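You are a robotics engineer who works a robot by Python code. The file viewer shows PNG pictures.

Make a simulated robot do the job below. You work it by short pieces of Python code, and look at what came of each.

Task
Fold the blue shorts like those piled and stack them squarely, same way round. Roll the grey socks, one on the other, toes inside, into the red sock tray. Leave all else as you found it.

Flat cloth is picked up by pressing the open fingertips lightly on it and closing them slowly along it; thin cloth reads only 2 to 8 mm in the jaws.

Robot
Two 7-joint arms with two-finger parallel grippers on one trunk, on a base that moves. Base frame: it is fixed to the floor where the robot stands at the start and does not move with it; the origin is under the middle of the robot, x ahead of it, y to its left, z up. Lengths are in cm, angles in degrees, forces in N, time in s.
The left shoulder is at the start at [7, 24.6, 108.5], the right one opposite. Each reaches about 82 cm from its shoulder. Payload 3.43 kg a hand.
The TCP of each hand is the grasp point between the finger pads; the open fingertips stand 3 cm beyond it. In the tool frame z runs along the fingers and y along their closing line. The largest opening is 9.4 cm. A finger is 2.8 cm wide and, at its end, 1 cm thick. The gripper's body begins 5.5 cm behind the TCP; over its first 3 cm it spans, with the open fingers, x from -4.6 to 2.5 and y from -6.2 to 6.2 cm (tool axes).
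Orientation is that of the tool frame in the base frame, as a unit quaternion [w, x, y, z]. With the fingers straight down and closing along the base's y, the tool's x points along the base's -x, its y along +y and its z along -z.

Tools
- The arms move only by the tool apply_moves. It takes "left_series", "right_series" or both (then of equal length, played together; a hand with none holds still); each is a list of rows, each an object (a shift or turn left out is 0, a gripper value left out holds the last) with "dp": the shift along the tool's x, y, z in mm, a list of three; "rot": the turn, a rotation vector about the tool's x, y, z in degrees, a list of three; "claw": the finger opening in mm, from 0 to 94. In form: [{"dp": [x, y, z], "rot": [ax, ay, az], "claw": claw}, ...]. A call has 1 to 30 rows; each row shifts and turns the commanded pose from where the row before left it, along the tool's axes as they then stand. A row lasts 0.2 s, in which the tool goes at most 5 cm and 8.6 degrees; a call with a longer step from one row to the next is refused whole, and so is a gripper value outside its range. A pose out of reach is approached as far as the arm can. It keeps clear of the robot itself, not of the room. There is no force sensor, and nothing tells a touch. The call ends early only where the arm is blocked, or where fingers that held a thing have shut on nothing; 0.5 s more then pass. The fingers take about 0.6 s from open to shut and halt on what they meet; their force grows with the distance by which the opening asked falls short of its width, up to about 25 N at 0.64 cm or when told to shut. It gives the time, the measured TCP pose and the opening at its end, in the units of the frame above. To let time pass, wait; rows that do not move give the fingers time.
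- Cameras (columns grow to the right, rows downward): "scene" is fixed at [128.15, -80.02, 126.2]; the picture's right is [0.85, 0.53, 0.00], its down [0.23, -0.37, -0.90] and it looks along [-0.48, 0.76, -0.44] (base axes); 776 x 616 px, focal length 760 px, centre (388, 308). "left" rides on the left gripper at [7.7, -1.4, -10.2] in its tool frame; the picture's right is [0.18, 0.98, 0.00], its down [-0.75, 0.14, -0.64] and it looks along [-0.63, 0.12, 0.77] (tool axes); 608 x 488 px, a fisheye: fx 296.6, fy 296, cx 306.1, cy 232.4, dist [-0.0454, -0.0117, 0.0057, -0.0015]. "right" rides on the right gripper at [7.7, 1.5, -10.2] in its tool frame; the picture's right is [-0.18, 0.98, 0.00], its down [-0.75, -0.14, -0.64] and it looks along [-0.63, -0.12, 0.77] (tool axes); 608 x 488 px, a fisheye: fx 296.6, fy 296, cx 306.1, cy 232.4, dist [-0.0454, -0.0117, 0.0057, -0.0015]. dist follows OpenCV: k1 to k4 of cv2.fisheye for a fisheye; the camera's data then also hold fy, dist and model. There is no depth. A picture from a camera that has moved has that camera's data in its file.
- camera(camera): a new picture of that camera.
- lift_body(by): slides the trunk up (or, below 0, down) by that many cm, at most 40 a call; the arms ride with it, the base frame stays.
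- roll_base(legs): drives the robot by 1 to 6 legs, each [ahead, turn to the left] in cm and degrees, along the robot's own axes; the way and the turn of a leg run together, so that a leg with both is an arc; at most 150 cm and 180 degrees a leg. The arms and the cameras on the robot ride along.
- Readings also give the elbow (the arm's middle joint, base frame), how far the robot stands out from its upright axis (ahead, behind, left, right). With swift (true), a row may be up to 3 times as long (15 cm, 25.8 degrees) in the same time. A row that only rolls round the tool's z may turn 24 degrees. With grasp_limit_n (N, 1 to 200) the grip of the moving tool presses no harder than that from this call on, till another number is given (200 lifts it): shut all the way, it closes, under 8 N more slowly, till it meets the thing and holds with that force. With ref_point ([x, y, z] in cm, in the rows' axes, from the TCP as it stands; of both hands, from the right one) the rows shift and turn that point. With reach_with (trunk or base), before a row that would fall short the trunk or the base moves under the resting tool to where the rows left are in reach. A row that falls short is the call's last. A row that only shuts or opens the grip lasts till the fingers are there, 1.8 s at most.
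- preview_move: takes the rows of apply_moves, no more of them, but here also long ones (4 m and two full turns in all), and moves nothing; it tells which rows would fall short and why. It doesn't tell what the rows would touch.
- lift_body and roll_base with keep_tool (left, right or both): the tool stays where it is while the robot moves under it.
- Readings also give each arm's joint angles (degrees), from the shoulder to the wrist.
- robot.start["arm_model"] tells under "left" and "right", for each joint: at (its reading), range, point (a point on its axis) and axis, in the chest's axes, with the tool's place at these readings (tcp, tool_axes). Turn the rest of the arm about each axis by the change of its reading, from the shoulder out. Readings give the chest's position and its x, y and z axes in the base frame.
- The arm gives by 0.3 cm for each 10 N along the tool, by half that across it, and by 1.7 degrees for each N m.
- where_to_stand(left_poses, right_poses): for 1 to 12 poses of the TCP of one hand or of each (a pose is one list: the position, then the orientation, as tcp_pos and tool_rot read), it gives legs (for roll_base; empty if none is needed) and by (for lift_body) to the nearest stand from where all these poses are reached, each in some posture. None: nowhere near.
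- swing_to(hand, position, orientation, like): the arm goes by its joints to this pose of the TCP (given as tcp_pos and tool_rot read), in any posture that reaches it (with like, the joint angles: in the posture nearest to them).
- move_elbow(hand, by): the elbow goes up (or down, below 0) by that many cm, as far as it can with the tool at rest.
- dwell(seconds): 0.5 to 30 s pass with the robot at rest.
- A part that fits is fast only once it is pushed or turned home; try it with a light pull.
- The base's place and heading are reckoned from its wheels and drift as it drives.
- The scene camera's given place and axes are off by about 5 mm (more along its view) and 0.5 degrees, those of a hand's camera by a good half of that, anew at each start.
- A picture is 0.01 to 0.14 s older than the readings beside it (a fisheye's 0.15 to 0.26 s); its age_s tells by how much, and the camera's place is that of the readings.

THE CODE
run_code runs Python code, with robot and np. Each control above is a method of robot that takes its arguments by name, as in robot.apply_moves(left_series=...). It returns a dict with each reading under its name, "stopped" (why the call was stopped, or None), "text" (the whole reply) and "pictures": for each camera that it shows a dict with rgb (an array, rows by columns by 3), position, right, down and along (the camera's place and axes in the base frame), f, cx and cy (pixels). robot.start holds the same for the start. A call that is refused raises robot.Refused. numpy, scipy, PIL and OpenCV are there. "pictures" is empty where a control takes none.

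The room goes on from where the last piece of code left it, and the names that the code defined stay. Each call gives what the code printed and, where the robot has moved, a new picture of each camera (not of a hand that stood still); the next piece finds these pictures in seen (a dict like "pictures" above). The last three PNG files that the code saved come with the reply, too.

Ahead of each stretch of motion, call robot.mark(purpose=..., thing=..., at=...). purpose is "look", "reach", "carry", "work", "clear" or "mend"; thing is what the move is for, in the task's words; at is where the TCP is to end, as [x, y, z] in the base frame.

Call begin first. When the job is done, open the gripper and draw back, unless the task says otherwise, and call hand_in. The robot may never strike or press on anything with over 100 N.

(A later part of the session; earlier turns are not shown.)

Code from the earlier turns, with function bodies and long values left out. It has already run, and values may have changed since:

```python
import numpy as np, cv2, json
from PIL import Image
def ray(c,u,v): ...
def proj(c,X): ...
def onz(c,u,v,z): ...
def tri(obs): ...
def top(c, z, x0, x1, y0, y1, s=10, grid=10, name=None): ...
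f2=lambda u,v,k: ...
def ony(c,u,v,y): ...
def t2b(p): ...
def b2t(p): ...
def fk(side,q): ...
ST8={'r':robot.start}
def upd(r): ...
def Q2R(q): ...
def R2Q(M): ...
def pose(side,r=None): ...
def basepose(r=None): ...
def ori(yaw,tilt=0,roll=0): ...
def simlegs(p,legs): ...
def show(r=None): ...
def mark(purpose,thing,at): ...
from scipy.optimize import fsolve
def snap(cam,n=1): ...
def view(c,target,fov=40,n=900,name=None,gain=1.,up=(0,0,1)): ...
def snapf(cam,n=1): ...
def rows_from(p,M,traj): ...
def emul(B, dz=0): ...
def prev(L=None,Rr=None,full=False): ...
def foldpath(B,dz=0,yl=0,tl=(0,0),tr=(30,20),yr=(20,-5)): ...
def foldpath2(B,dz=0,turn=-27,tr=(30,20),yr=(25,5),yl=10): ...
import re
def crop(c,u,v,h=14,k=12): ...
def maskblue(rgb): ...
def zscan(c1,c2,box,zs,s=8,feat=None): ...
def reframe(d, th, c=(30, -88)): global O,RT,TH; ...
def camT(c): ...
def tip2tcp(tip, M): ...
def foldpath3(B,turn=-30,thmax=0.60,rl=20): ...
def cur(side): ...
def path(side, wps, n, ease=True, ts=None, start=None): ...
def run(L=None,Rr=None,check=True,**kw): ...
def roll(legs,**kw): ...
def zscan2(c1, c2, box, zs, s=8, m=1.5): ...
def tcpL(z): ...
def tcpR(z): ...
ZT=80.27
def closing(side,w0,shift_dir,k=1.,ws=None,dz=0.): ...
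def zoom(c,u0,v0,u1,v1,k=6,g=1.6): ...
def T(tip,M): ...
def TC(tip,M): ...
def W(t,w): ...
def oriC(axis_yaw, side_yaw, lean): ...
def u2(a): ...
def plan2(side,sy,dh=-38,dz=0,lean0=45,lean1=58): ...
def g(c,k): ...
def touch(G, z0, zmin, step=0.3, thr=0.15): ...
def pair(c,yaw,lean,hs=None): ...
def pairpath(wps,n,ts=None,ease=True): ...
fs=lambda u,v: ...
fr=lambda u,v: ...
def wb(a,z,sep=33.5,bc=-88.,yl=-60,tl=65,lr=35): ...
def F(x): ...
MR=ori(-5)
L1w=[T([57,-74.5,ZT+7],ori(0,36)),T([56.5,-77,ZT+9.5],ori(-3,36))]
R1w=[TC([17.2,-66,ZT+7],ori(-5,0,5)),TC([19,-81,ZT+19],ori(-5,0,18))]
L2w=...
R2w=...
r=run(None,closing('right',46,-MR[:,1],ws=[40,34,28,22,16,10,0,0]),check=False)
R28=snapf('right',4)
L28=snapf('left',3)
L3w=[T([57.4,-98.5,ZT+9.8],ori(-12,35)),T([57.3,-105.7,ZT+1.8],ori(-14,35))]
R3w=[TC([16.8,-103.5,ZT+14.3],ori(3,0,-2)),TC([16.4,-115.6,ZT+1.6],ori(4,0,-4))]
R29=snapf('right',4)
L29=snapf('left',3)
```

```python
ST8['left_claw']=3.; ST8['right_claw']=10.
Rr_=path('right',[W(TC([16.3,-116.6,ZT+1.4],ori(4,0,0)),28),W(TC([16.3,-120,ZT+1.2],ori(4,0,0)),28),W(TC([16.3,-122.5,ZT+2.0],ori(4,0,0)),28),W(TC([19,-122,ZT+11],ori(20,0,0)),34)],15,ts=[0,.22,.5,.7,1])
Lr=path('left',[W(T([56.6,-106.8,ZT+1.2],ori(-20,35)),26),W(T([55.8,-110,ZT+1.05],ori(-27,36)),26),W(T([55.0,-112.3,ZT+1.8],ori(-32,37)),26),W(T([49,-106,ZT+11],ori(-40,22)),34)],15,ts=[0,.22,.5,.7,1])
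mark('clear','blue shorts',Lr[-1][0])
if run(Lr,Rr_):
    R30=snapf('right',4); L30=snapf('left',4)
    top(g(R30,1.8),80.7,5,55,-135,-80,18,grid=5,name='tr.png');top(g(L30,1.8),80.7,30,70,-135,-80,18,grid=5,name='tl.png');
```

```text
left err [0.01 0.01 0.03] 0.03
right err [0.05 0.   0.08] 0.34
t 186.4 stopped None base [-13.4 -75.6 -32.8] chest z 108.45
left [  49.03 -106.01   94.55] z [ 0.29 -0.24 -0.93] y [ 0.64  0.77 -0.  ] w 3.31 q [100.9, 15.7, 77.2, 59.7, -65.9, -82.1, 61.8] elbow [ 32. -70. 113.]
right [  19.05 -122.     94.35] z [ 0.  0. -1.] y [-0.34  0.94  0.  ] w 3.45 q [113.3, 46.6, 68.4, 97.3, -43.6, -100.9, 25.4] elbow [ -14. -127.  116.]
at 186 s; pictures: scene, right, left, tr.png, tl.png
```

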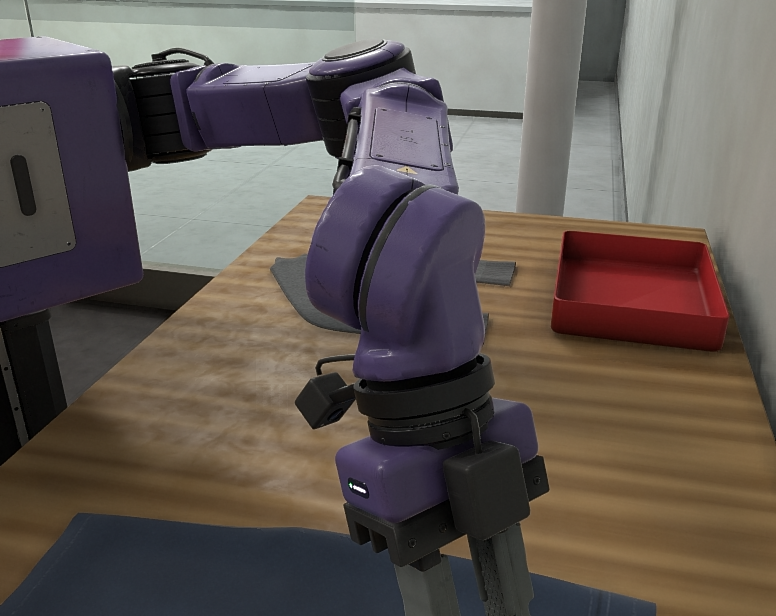

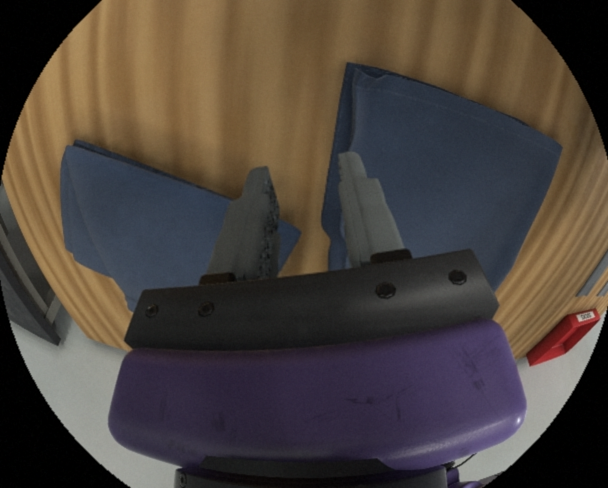

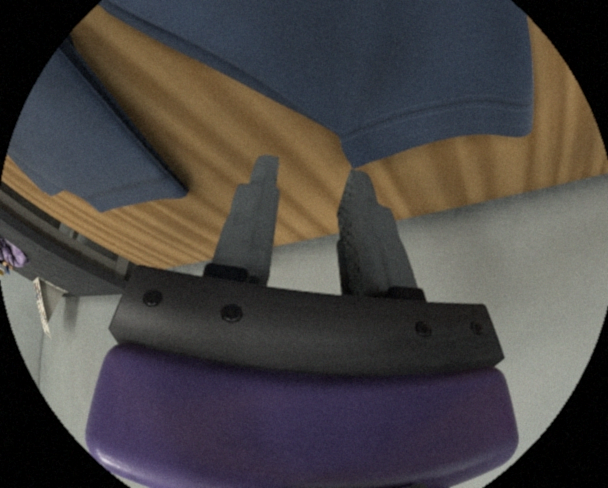

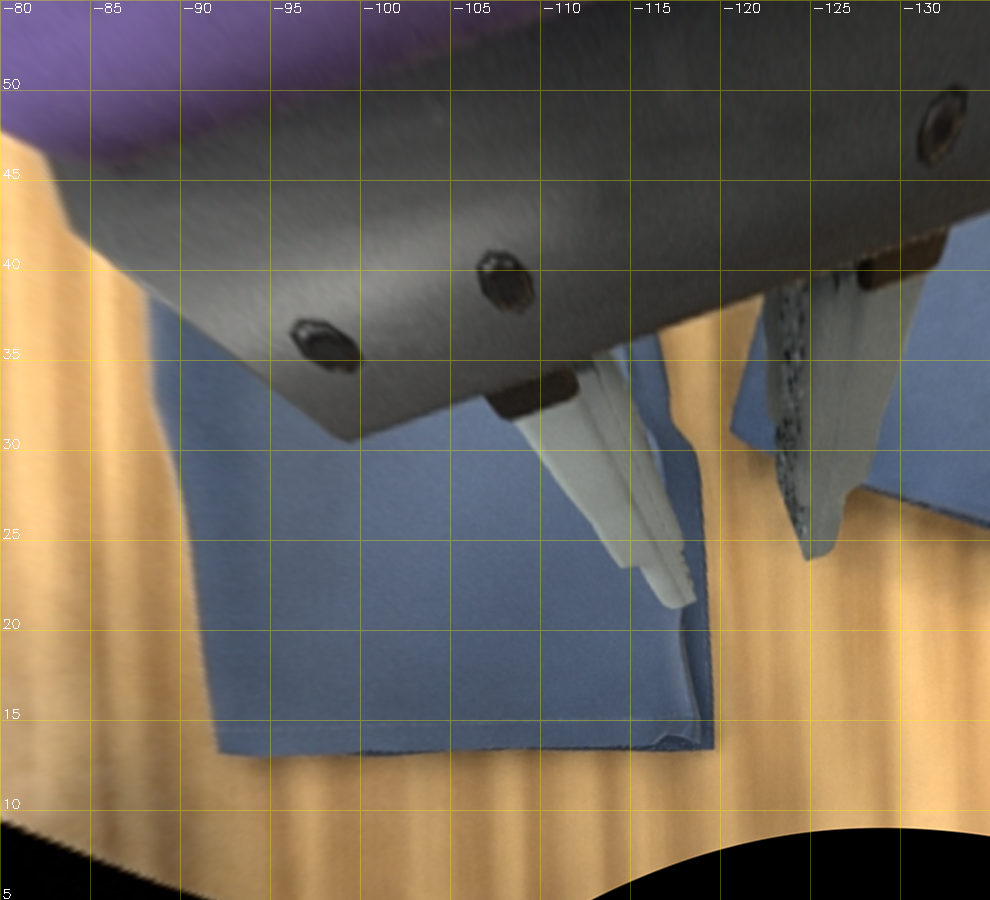

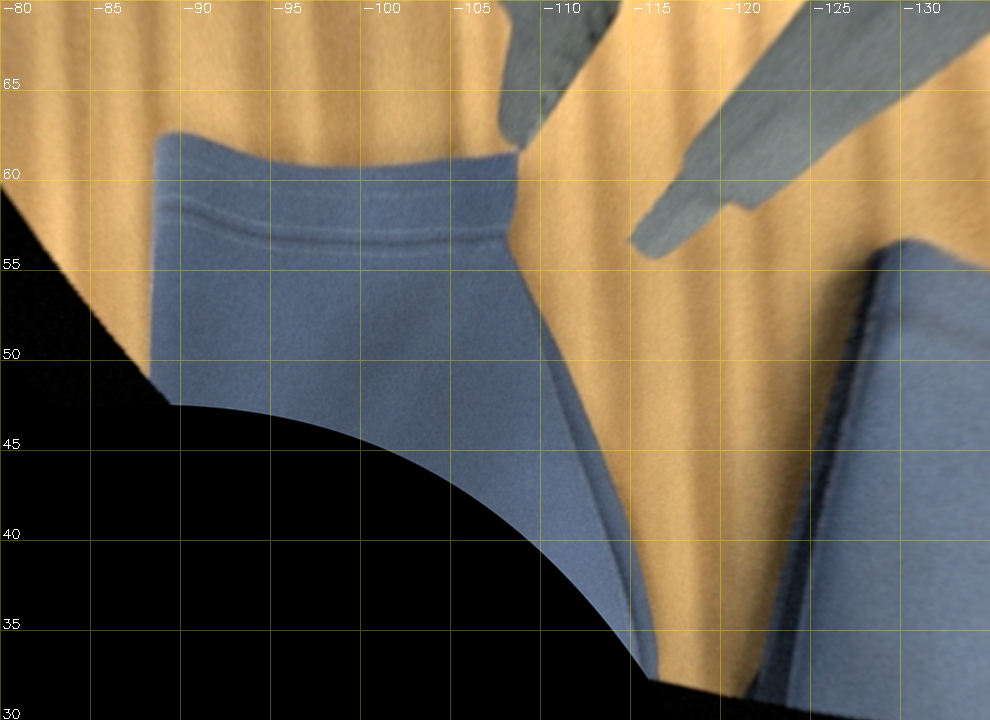

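```python
def plan3(B):
    E=emul(B); o={'left':[],'right':[]}
    for side,sy,sg in(('left',-90,1),('right',90,-1)):
        g_=np.array([33.4,-103.7,ZT+.3])+sg*13*u2(90); Cp=np.array([26.0,-135.5,0])+sg*13*u2(74)
        W_=[TC(g_+[0,0,14],oriC(0,sy*.6,0)),TC(g_+[0,0,12],oriC(0,sy,0)),TC(g_,oriC(0,sy,0)),TC(g_+[3,0,16],oriC(0,sy,10)),TC(g_+[7,0,30],oriC(0,sy,25)),
            TC((g_+[7,0,30]+Cp+30*u2(-16)+[0,0,110])/2,oriC(-8,sy,35)),
            TC(Cp+30*u2(-16)+[0,0,110],oriC(-16,sy,45)),TC(Cp+16*u2(-16)+[0,0,97],oriC(-16,sy,52)),TC(Cp+2.5*u2(-16)+[0,0,85],oriC(-16,sy,55)),TC(Cp-2*u2(-16)+[0,0,88],oriC(-16,sy,50))]
        o[side]=[(*E(w[0],w[1]),None) for w in W_]
    return o['left'],o['right']
for B in([-13,-108,-22],[-14,-108,-18],[-14,-106,-25],[-15,-110,-20]):
    print(B,re.sub(r'; (no clear|another|it does|with reach).*','',prev(*plan3(B))))
```

```text
[-13, -108, -22] right hand would fall short: row 10 (row 10: joint 4 at its end (1 is at the shoulder); short by 2.7 cm and 2.0 degrees; the last pose is in reach with the trunk moved by 10.0 cm
[-14, -108, -18] right hand would fall short: row 10 (row 10: joint 4 at its end (1 is at the shoulder); short by 3.5 cm and 3.0 degrees; the last pose is in reach with the trunk moved by 10.0 cm
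[-14, -106, -25] every row is in reach
[-15, -110, -20] right hand would fall short: row 10 (row 10: joint 4 at its end (1 is at the shoulder); short by 2.4 cm and 2.0 degrees; the last pose is in reach with the trunk moved by 10.0 cm
at 186 s; pictures: scene
```

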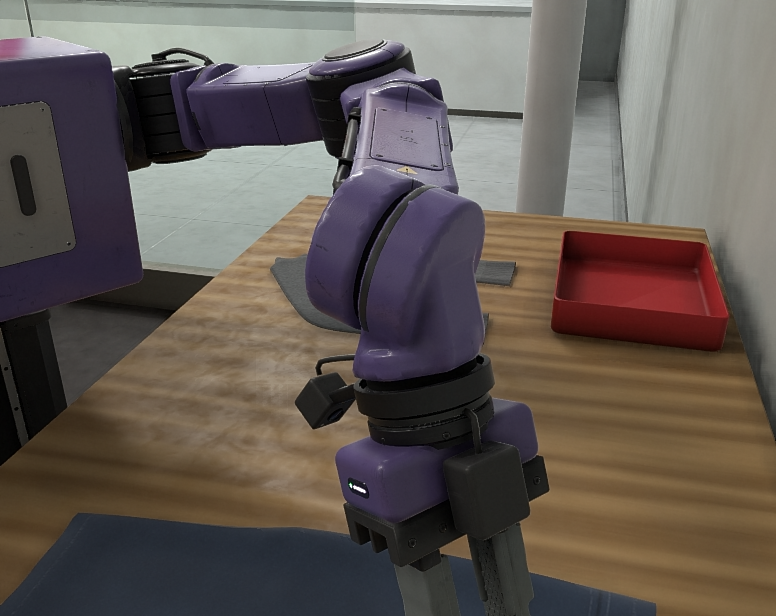

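```python
Bg=np.array([-14,-106,-25.]); E=emul(Bg); e=lambda w,c:(*E(w[0],w[1]),c)
A=path('left',[e(TC([33,-91,ZT+17],ori(-60,0)),52)],11); Bq=path('right',[e(TC([31,-121,ZT+19],ori(-8,12)),46)],11)
mark('reach','blue shorts',[33,-91,ZT+20])
if run(A,Bq):
    p0=basepose()
    def F(x): return simlegs(p0,[[6,x[0]],[x[1],0],[6,x[2]]])-(Bg+[0,0,1.5])
    x=fsolve(F,[-65,20,70]); legs=[[6,round(x[0],1)],[round(x[1],1),0],[6,round(x[2],1)]]; print(legs)
    roll(legs)
    R31=snapf('right',6); L31=snapf('left',4)
    top(g(R31,1.8),80.7,5,70,-165,-80,14,grid=5,name='tr.png');top(g(L31,1.8),80.7,5,70,-165,-80,14,grid=5,name='tl.png');
```

```text
left err [-0.    0.05 -0.04] 0.25
right err [0.03 0.04 0.06] 0.14
t 189.4 stopped None base [-13.4 -75.6 -32.8] chest z 108.36
left [ 35.21 -67.04 100.23] z [-0.  0. -1.] y [ 0.93  0.37 -0.  ] w 5.23 q [127.7, 87.6, 72.6, 129.2, -27.4, -132.1, 56.6] elbow [ 25. -37. 110.]
right [ 28.62 -96.35 102.26] z [ 0.2  -0.05 -0.98] y [0.27 0.96 0.  ] w 4.64 q [127.7, 9.7, 70.8, 92.2, -37.8, -86.2, 82.7] elbow [  -2. -115.  125.]
[[6, np.float64(-71.5)], [np.float64(20.8), 0], [6, np.float64(80.7)]]
t 196.6 stopped stopped in leg 1: the robot was blocked (the scanner: something stands in the base's way); the commanded pose is now the measured one base [-11.  -79.3 -84.1] chest z 108.45
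left [  25.76 -112.08  100.25] z [ 0.  0. -1.] y [ 0.87 -0.49 -0.  ] w 5.23 q [127.6, 87.6, 72.5, 129.1, -27.6, -132.0, 56.4] elbow [ 43. -85. 110.]
right [  -1.31 -125.1   102.23] z [ 0.08 -0.19 -0.98] y [0.92 0.39 0.  ] w 4.64 q [127.1, 10.0, 71.3, 92.7, -38.8, -86.5, 83.5] elbow [ -35. -112.  125.]
at 197 s; pictures: scene, right, left, tr.png, tl.png
```

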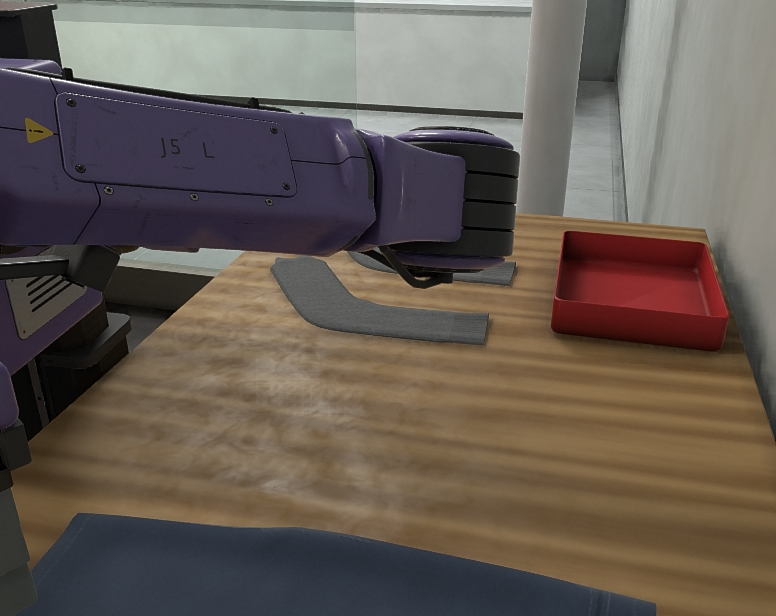

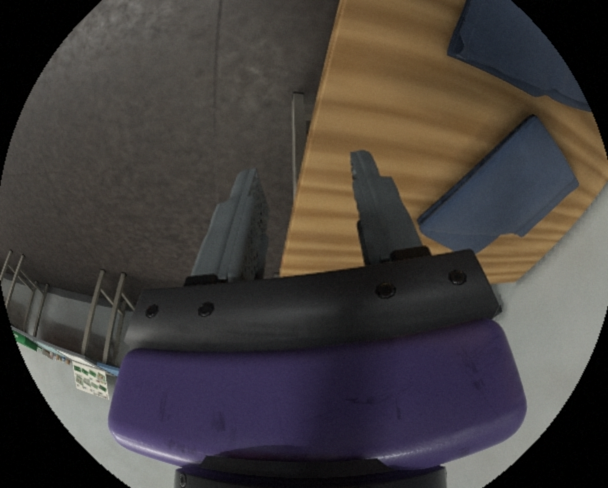

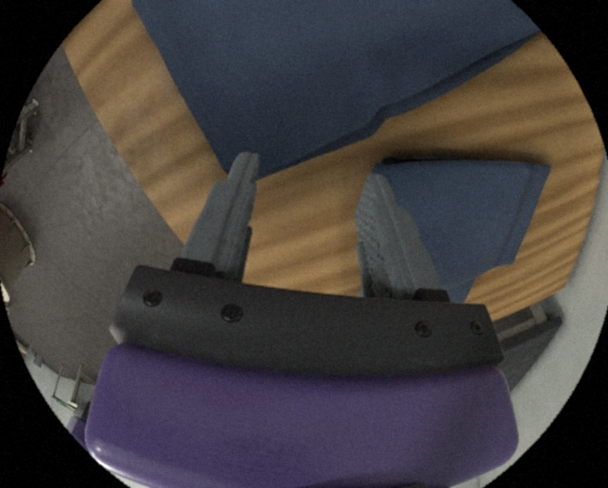

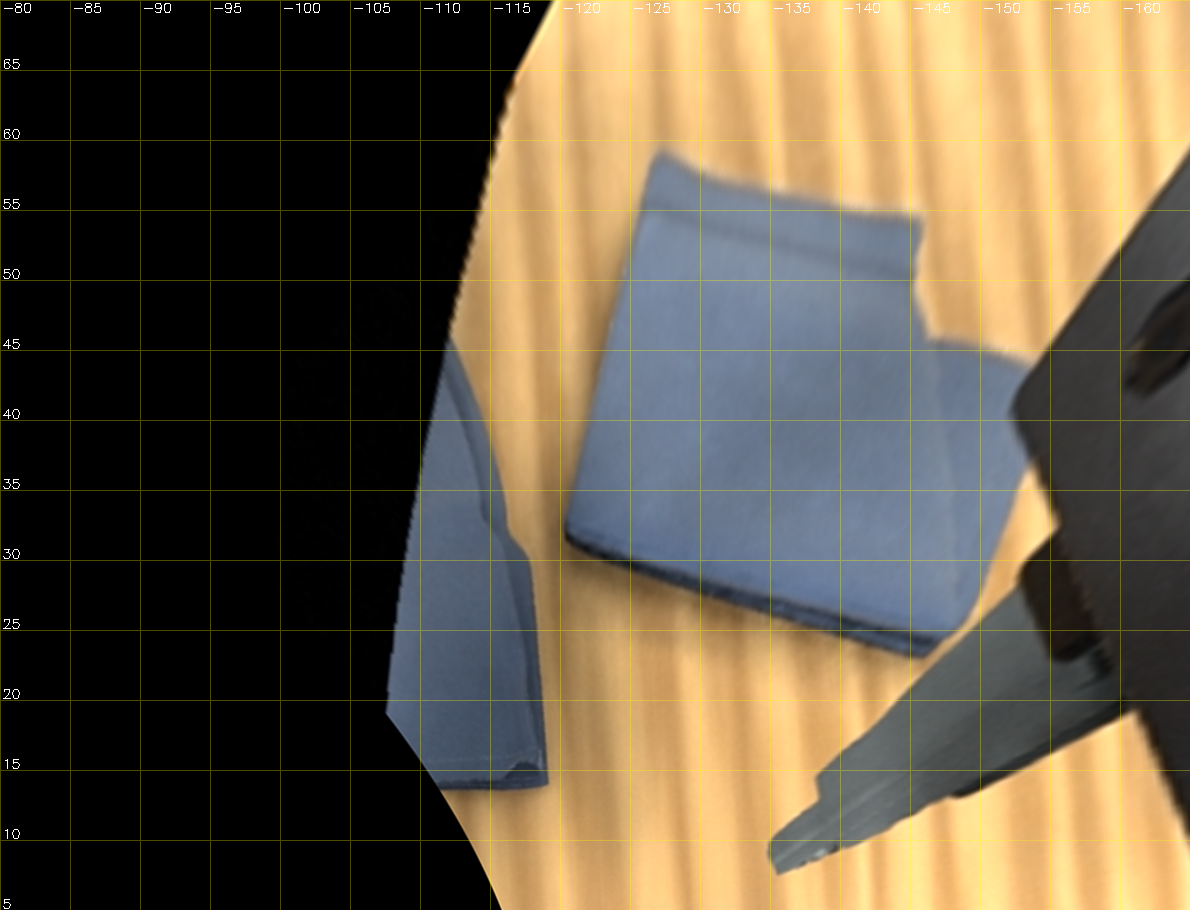

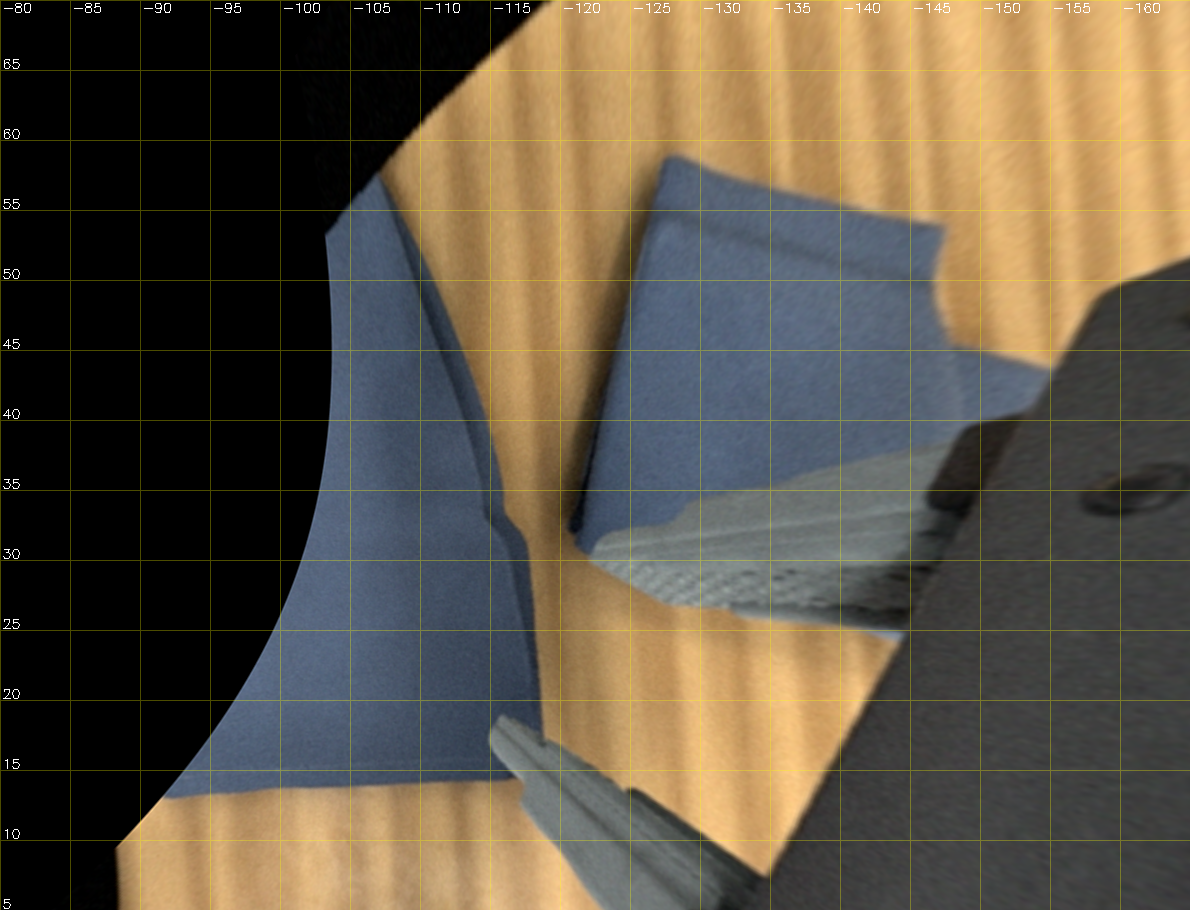

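```python
p0=basepose()
legs=[[0,42],[-9,0],[0,-47],[27.5,0],[6,66]]; print(simlegs(p0,legs[:3]),simlegs(p0,legs))
mark('reach','blue shorts',[33,-91,ZT+20])
roll(legs)
R32=snapf('right',6); L32=snapf('left',4)
top(g(R32,1.8),80.7,5,70,-165,-80,14,grid=5,name='tr.png');top(g(L32,1.8),80.7,5,70,-165,-80,14,grid=5,name='tl.png');
```

```text
[-17.64227888 -73.22001079 -89.15      ] [ -14.07393411 -105.42901699  -23.15      ]
t 206.3 stopped None base [ -14.5 -104.6  -23.7] chest z 108.45
left [ 32.27 -88.65 100.25] z [-0.  0. -1.] y [0.86 0.52 0.  ] w 5.23 q [127.7, 87.6, 72.3, 129.2, -27.7, -131.9, 56.4] elbow [ 17. -60. 110.]
right [  30.22 -118.61  102.21] z [ 0.21 -0.02 -0.98] y [0.12 0.99 0.  ] w 4.64 q [127.3, 10.0, 71.1, 92.8, -38.6, -86.2, 83.4] elbow [   3. -142.  125.]
at 206 s; pictures: scene, right, left, tr.png, tl.png
```

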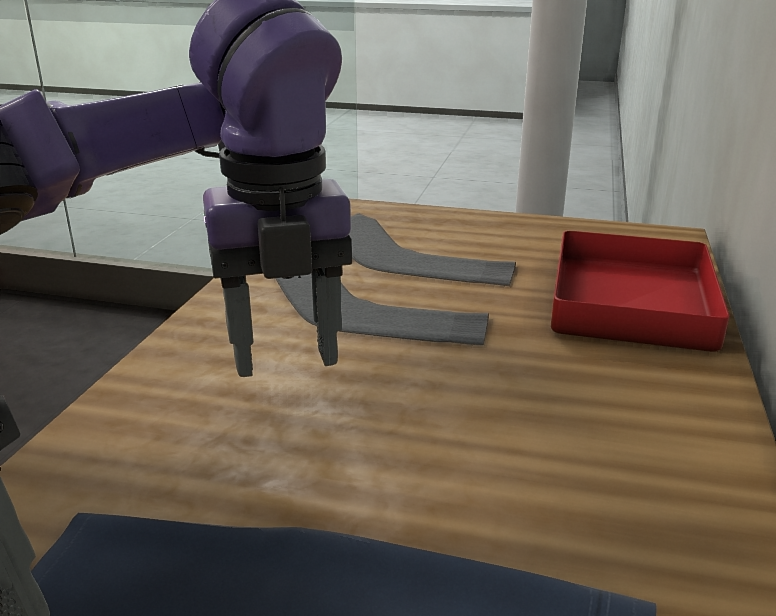

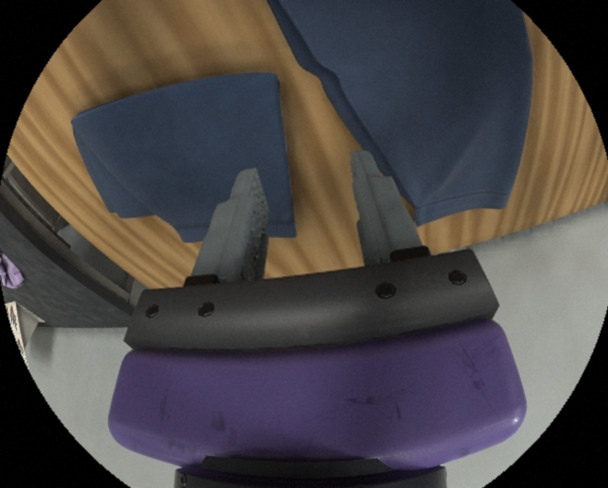

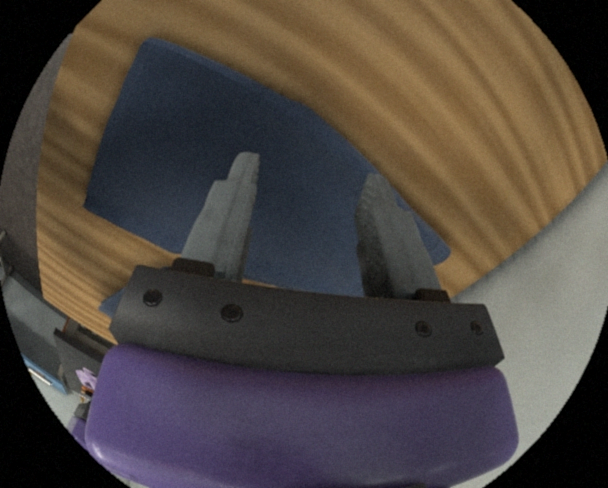

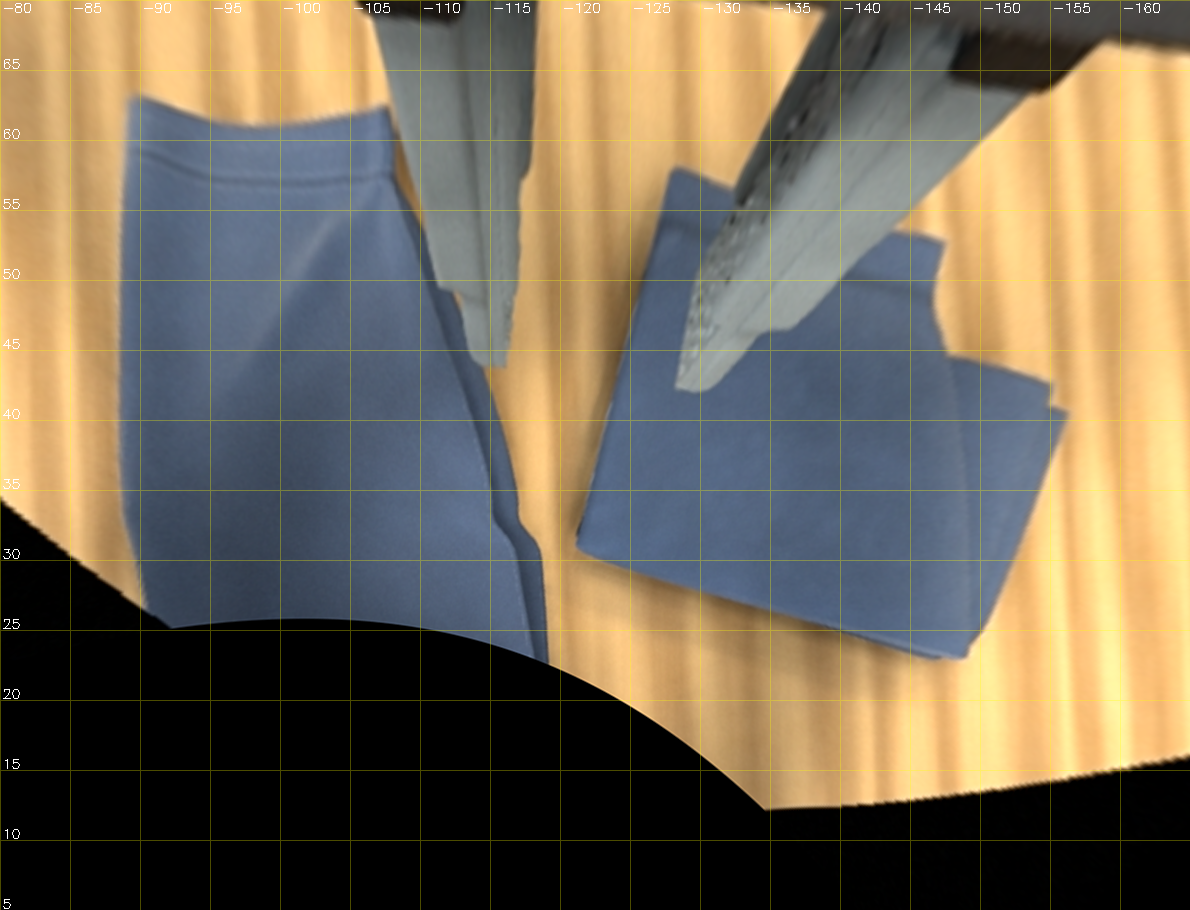

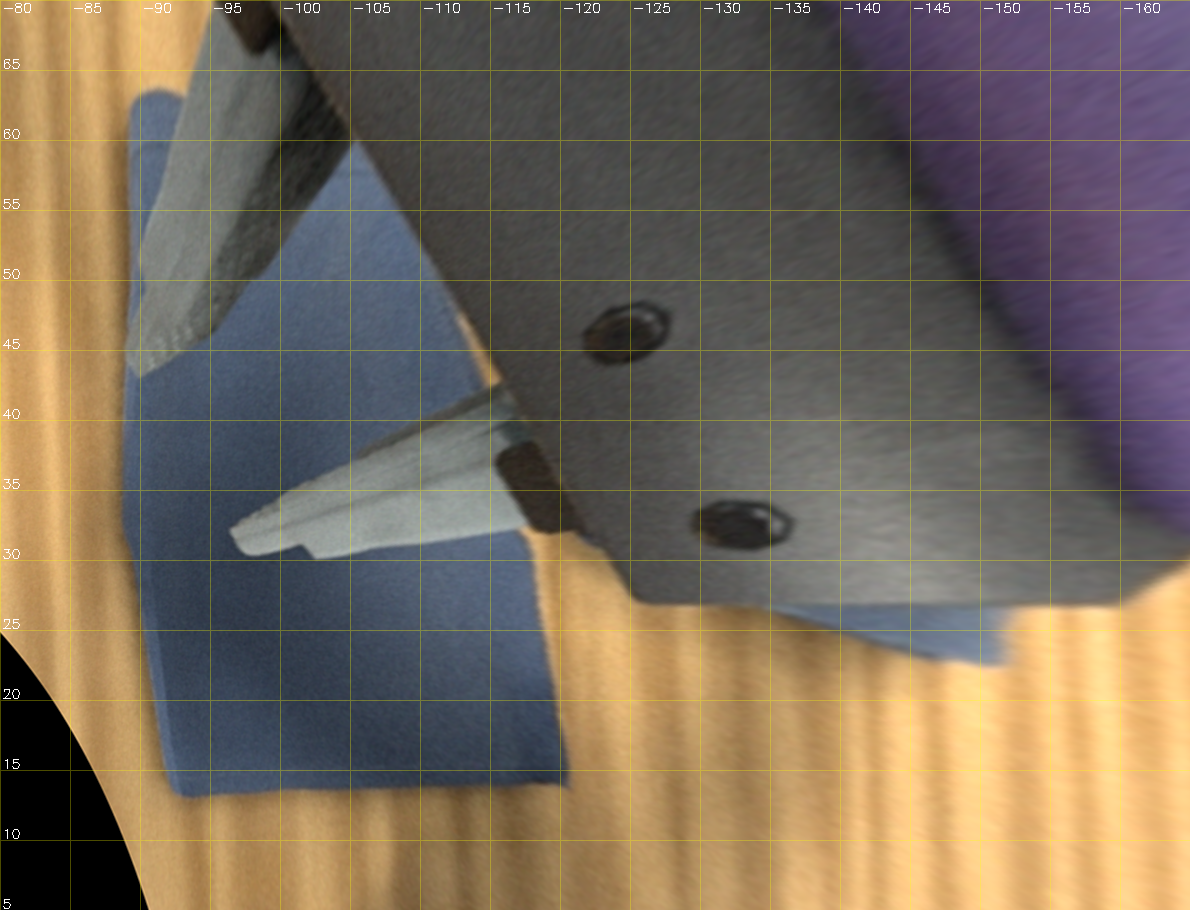

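```python
def px(c,a,b,z=80.7): return (c,*proj(c,np.array([a,b,z])))
print('waist L',tri([px(R31,59.2,-127.3),px(L31,59.0,-127.8)]))
print('waist R',tri([px(R31,54.6,-145.9),px(L31,53.8,-147.5)]))
print('notch',tri([px(R31,45.8,-146.3),px(L31,45.4,-147.8)]))
print('near R',tri([px(R32,23.0,-149.0),px(L32,22.6,-151.7)]))
print('near L',tri([px(R31,31.8,-120.5),px(L31,31.8,-121.5)]))
for z in (82,82.5,83):
    print(z,[onz(*px(R32,a,b),z)[:2].round(1).tolist() for a,b in [(58.1,-128.3),(52.7,-147.5),(42.6,-155.1),(40.6,-156.3),(30.8,-121.2),(23,-149),(27.8,-130),(24,-143.5),(45,-124.7)]])
view(g(R31,2.2),[28,-134,82],45,1200,'v.png');
```

```text
waist L (array([  58.33, -127.23,   81.23]), array([0.14, 0.14]))
waist R (array([  52.25, -144.81,   82.2 ]), array([0.31, 0.31]))
notch (array([  44.57, -145.68,   81.77]), array([0.34, 0.34]))
near R (array([  22.89, -146.72,   82.81]), array([0.06, 0.06]))
near L (array([  31.6 , -120.78,   81.18]), array([0.41, 0.41]))
82 [[56.5, -127.8], [51.3, -146.1], [41.6, -153.4], [39.7, -154.5], [30.4, -121.0], [22.9, -147.6], [27.5, -129.4], [23.9, -142.3], [43.9, -124.3]]
82.5 [[55.8, -127.5], [50.8, -145.6], [41.3, -152.7], [39.4, -153.9], [30.2, -120.9], [22.9, -147.0], [27.4, -129.1], [23.8, -141.8], [43.5, -124.2]]
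83 [[55.2, -127.3], [50.2, -145.1], [40.9, -152.1], [39.1, -153.2], [30.0, -120.8], [22.8, -146.4], [27.3, -128.9], [23.8, -141.4], [43.1, -124.0]]
at 206 s; pictures: v.png
```

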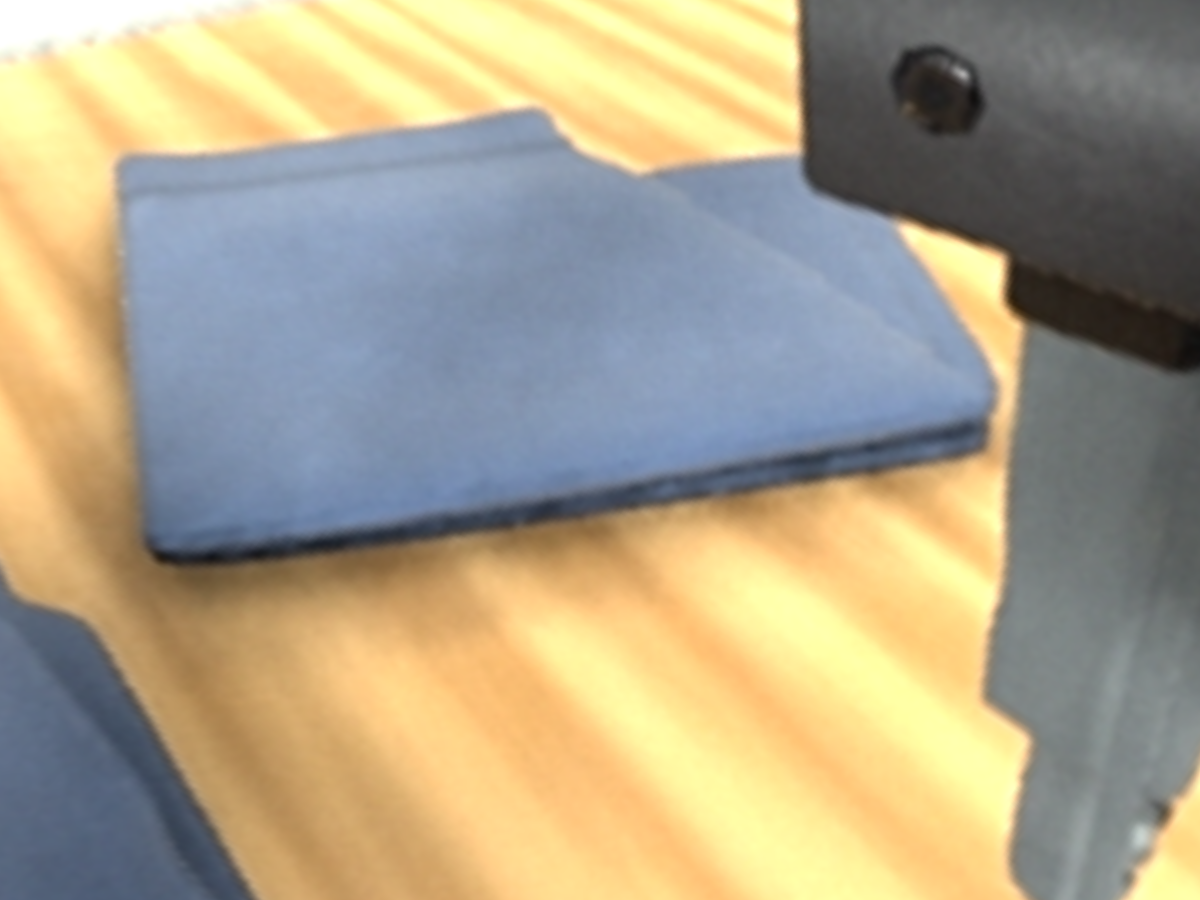

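```python
ML=oriC(0,-90,0); MR=oriC(15,90,0); gL=[33.1,-90.9]; gR=[33.6,-117.6]
A=path('left',[W(TC([*gL,ZT+4],ML),48)],18)
Bq=path('right',[W(TC([33,-118.5,ZT+10],oriC(15,50,3)),46),W(TC([*gR,ZT+3],MR),46)],18,ts=[0,.6,1])
mark('reach','blue shorts',[*gR,ZT+3])
if run(A,Bq):
    R33=snapf('right',8); L33=snapf('left',4)
    top(g(R33,2),80.6,22,45,-128,-105,45,grid=1,name='tr.png');top(g(L33,2),80.9,22,45,-102,-80,35,grid=1,name='tl.png')
    Image.fromarray(zoom(R33,180,40,440,240,5,2.4)).save('c.png')
```

```text
left err [ 0.03  0.04 -0.03] 0.12
right err [-0.02 -0.01 -0.01] 0.12
t 210.5 stopped None base [ -14.5 -104.6  -23.7] chest z 108.45
left [ 33.13 -90.86  87.24] z [-0.  0. -1.] y [ 1.  0. -0.] w 4.91 q [114.2, 85.0, 61.1, 130.4, -59.4, -102.7, 10.9] elbow [ 18. -61. 109.]
right [  33.58 -117.61   86.26] z [ 0.  0. -1.] y [-0.97 -0.26 -0.  ] w 4.64 q [90.8, 3.1, 83.8, 75.3, -56.3, -101.3, -25.5] elbow [   9. -140.  108.]
at 211 s; pictures: scene, right, left, tr.png, tl.png, c.png
```

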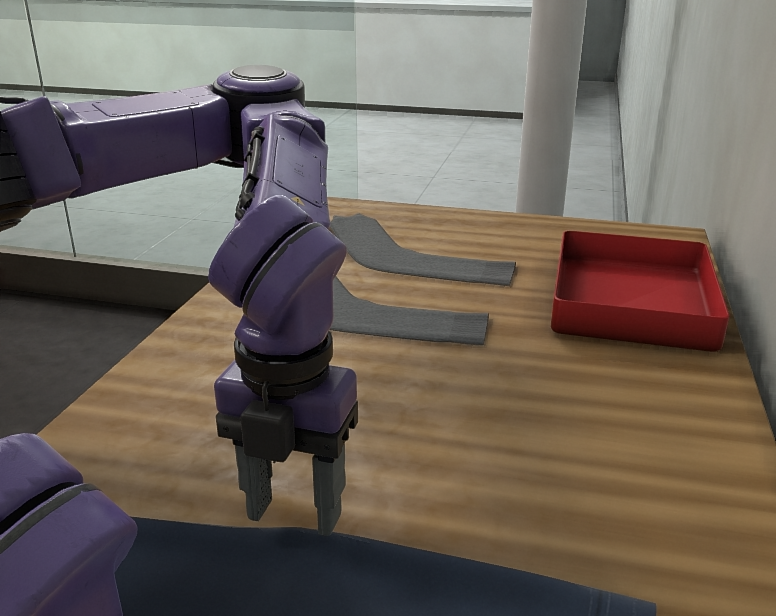

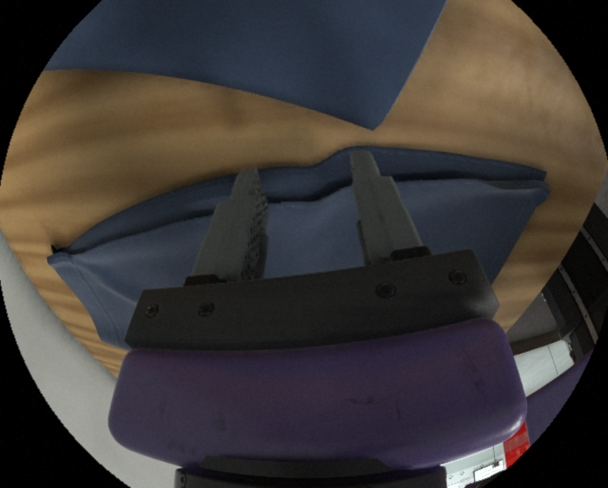

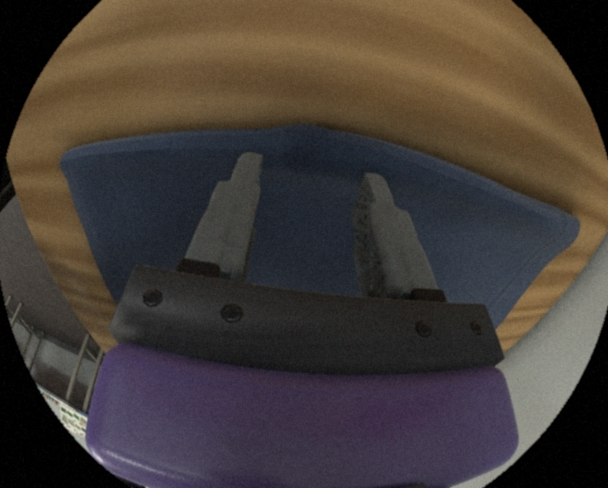

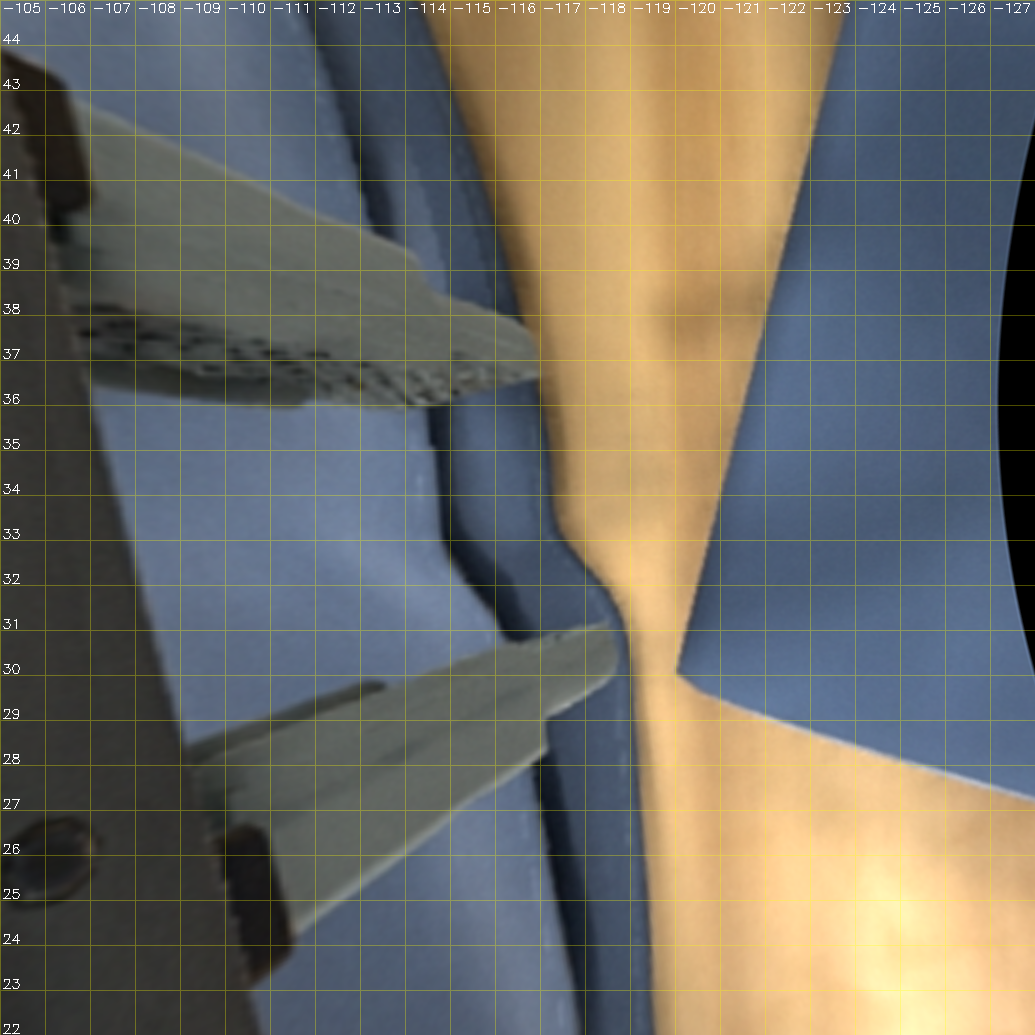

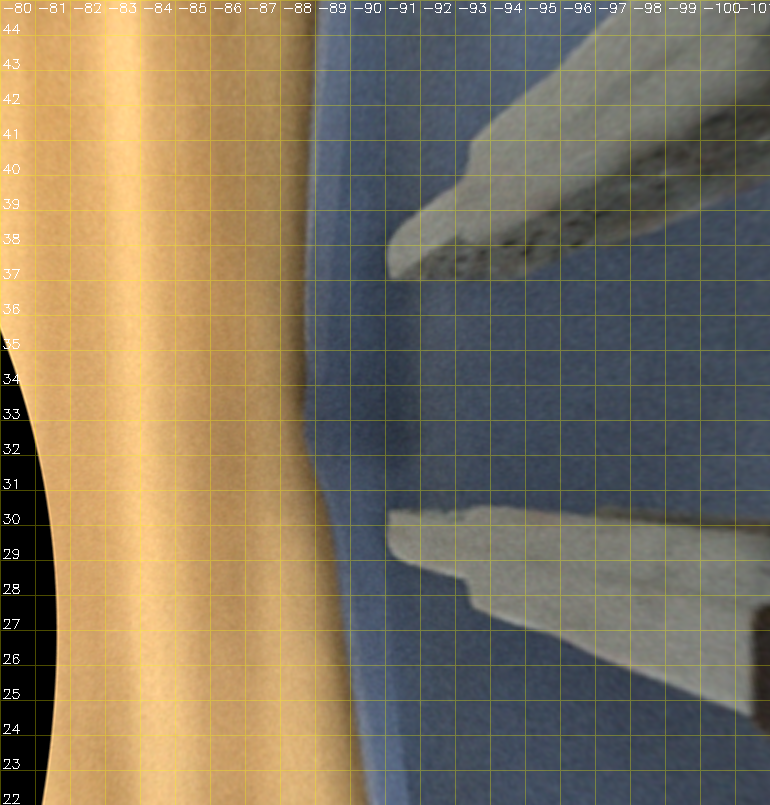

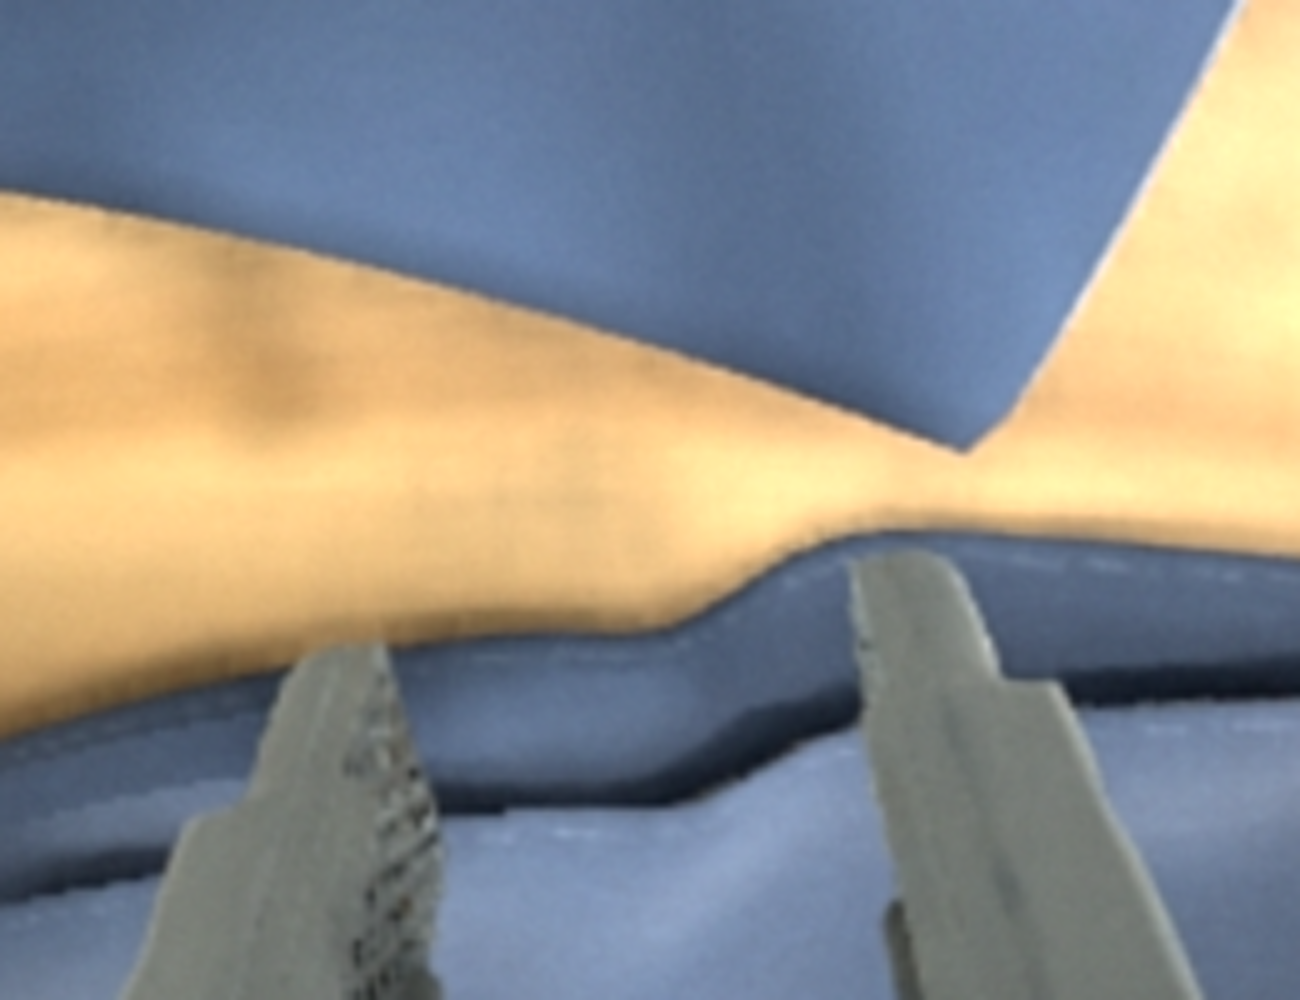

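```python
gL=[33.1,-90.45]; gR2=np.array(gR)+.62*u2(105)[:2]
A=path('left',[TC([*gL,ZT+1.8],ML),TC([*gL,ZT+.8],ML),TC([*gL,ZT+.08],ML)],8,ts=[0,.4,.7,1])
Bq=path('right',[TC([*gR,ZT+.7],MR),TC([*gR2,ZT+.45],MR),TC([*gR2,ZT-.1],MR)],8,ts=[0,.5,.78,1])
run(A,Bq)
R34=snapf('right',4); Image.fromarray(zoom(R34,180,60,440,240,5,2.4)).save('c.png')
```

```text
left err [-0.01 -0.07  0.15] 0.06
right err [ 0.01 -0.04  0.14] 0.33
t 212.6 stopped None base [ -14.5 -104.6  -23.7] chest z 108.46
left [ 33.09 -90.52  83.5 ] z [ 0.  0. -1.] y [ 1. -0.  0.] w 4.78 q [110.6, 84.7, 57.6, 129.5, -67.4, -95.4, 7.5] elbow [ 19. -61. 109.]
right [  33.45 -117.05   83.31] z [ 0.  0. -1.] y [-0.97 -0.26 -0.  ] w 4.64 q [88.5, 1.8, 81.5, 74.1, -59.5, -97.5, -26.7] elbow [   9. -140.  107.]
at 213 s; pictures: scene, right, left, c.png
```

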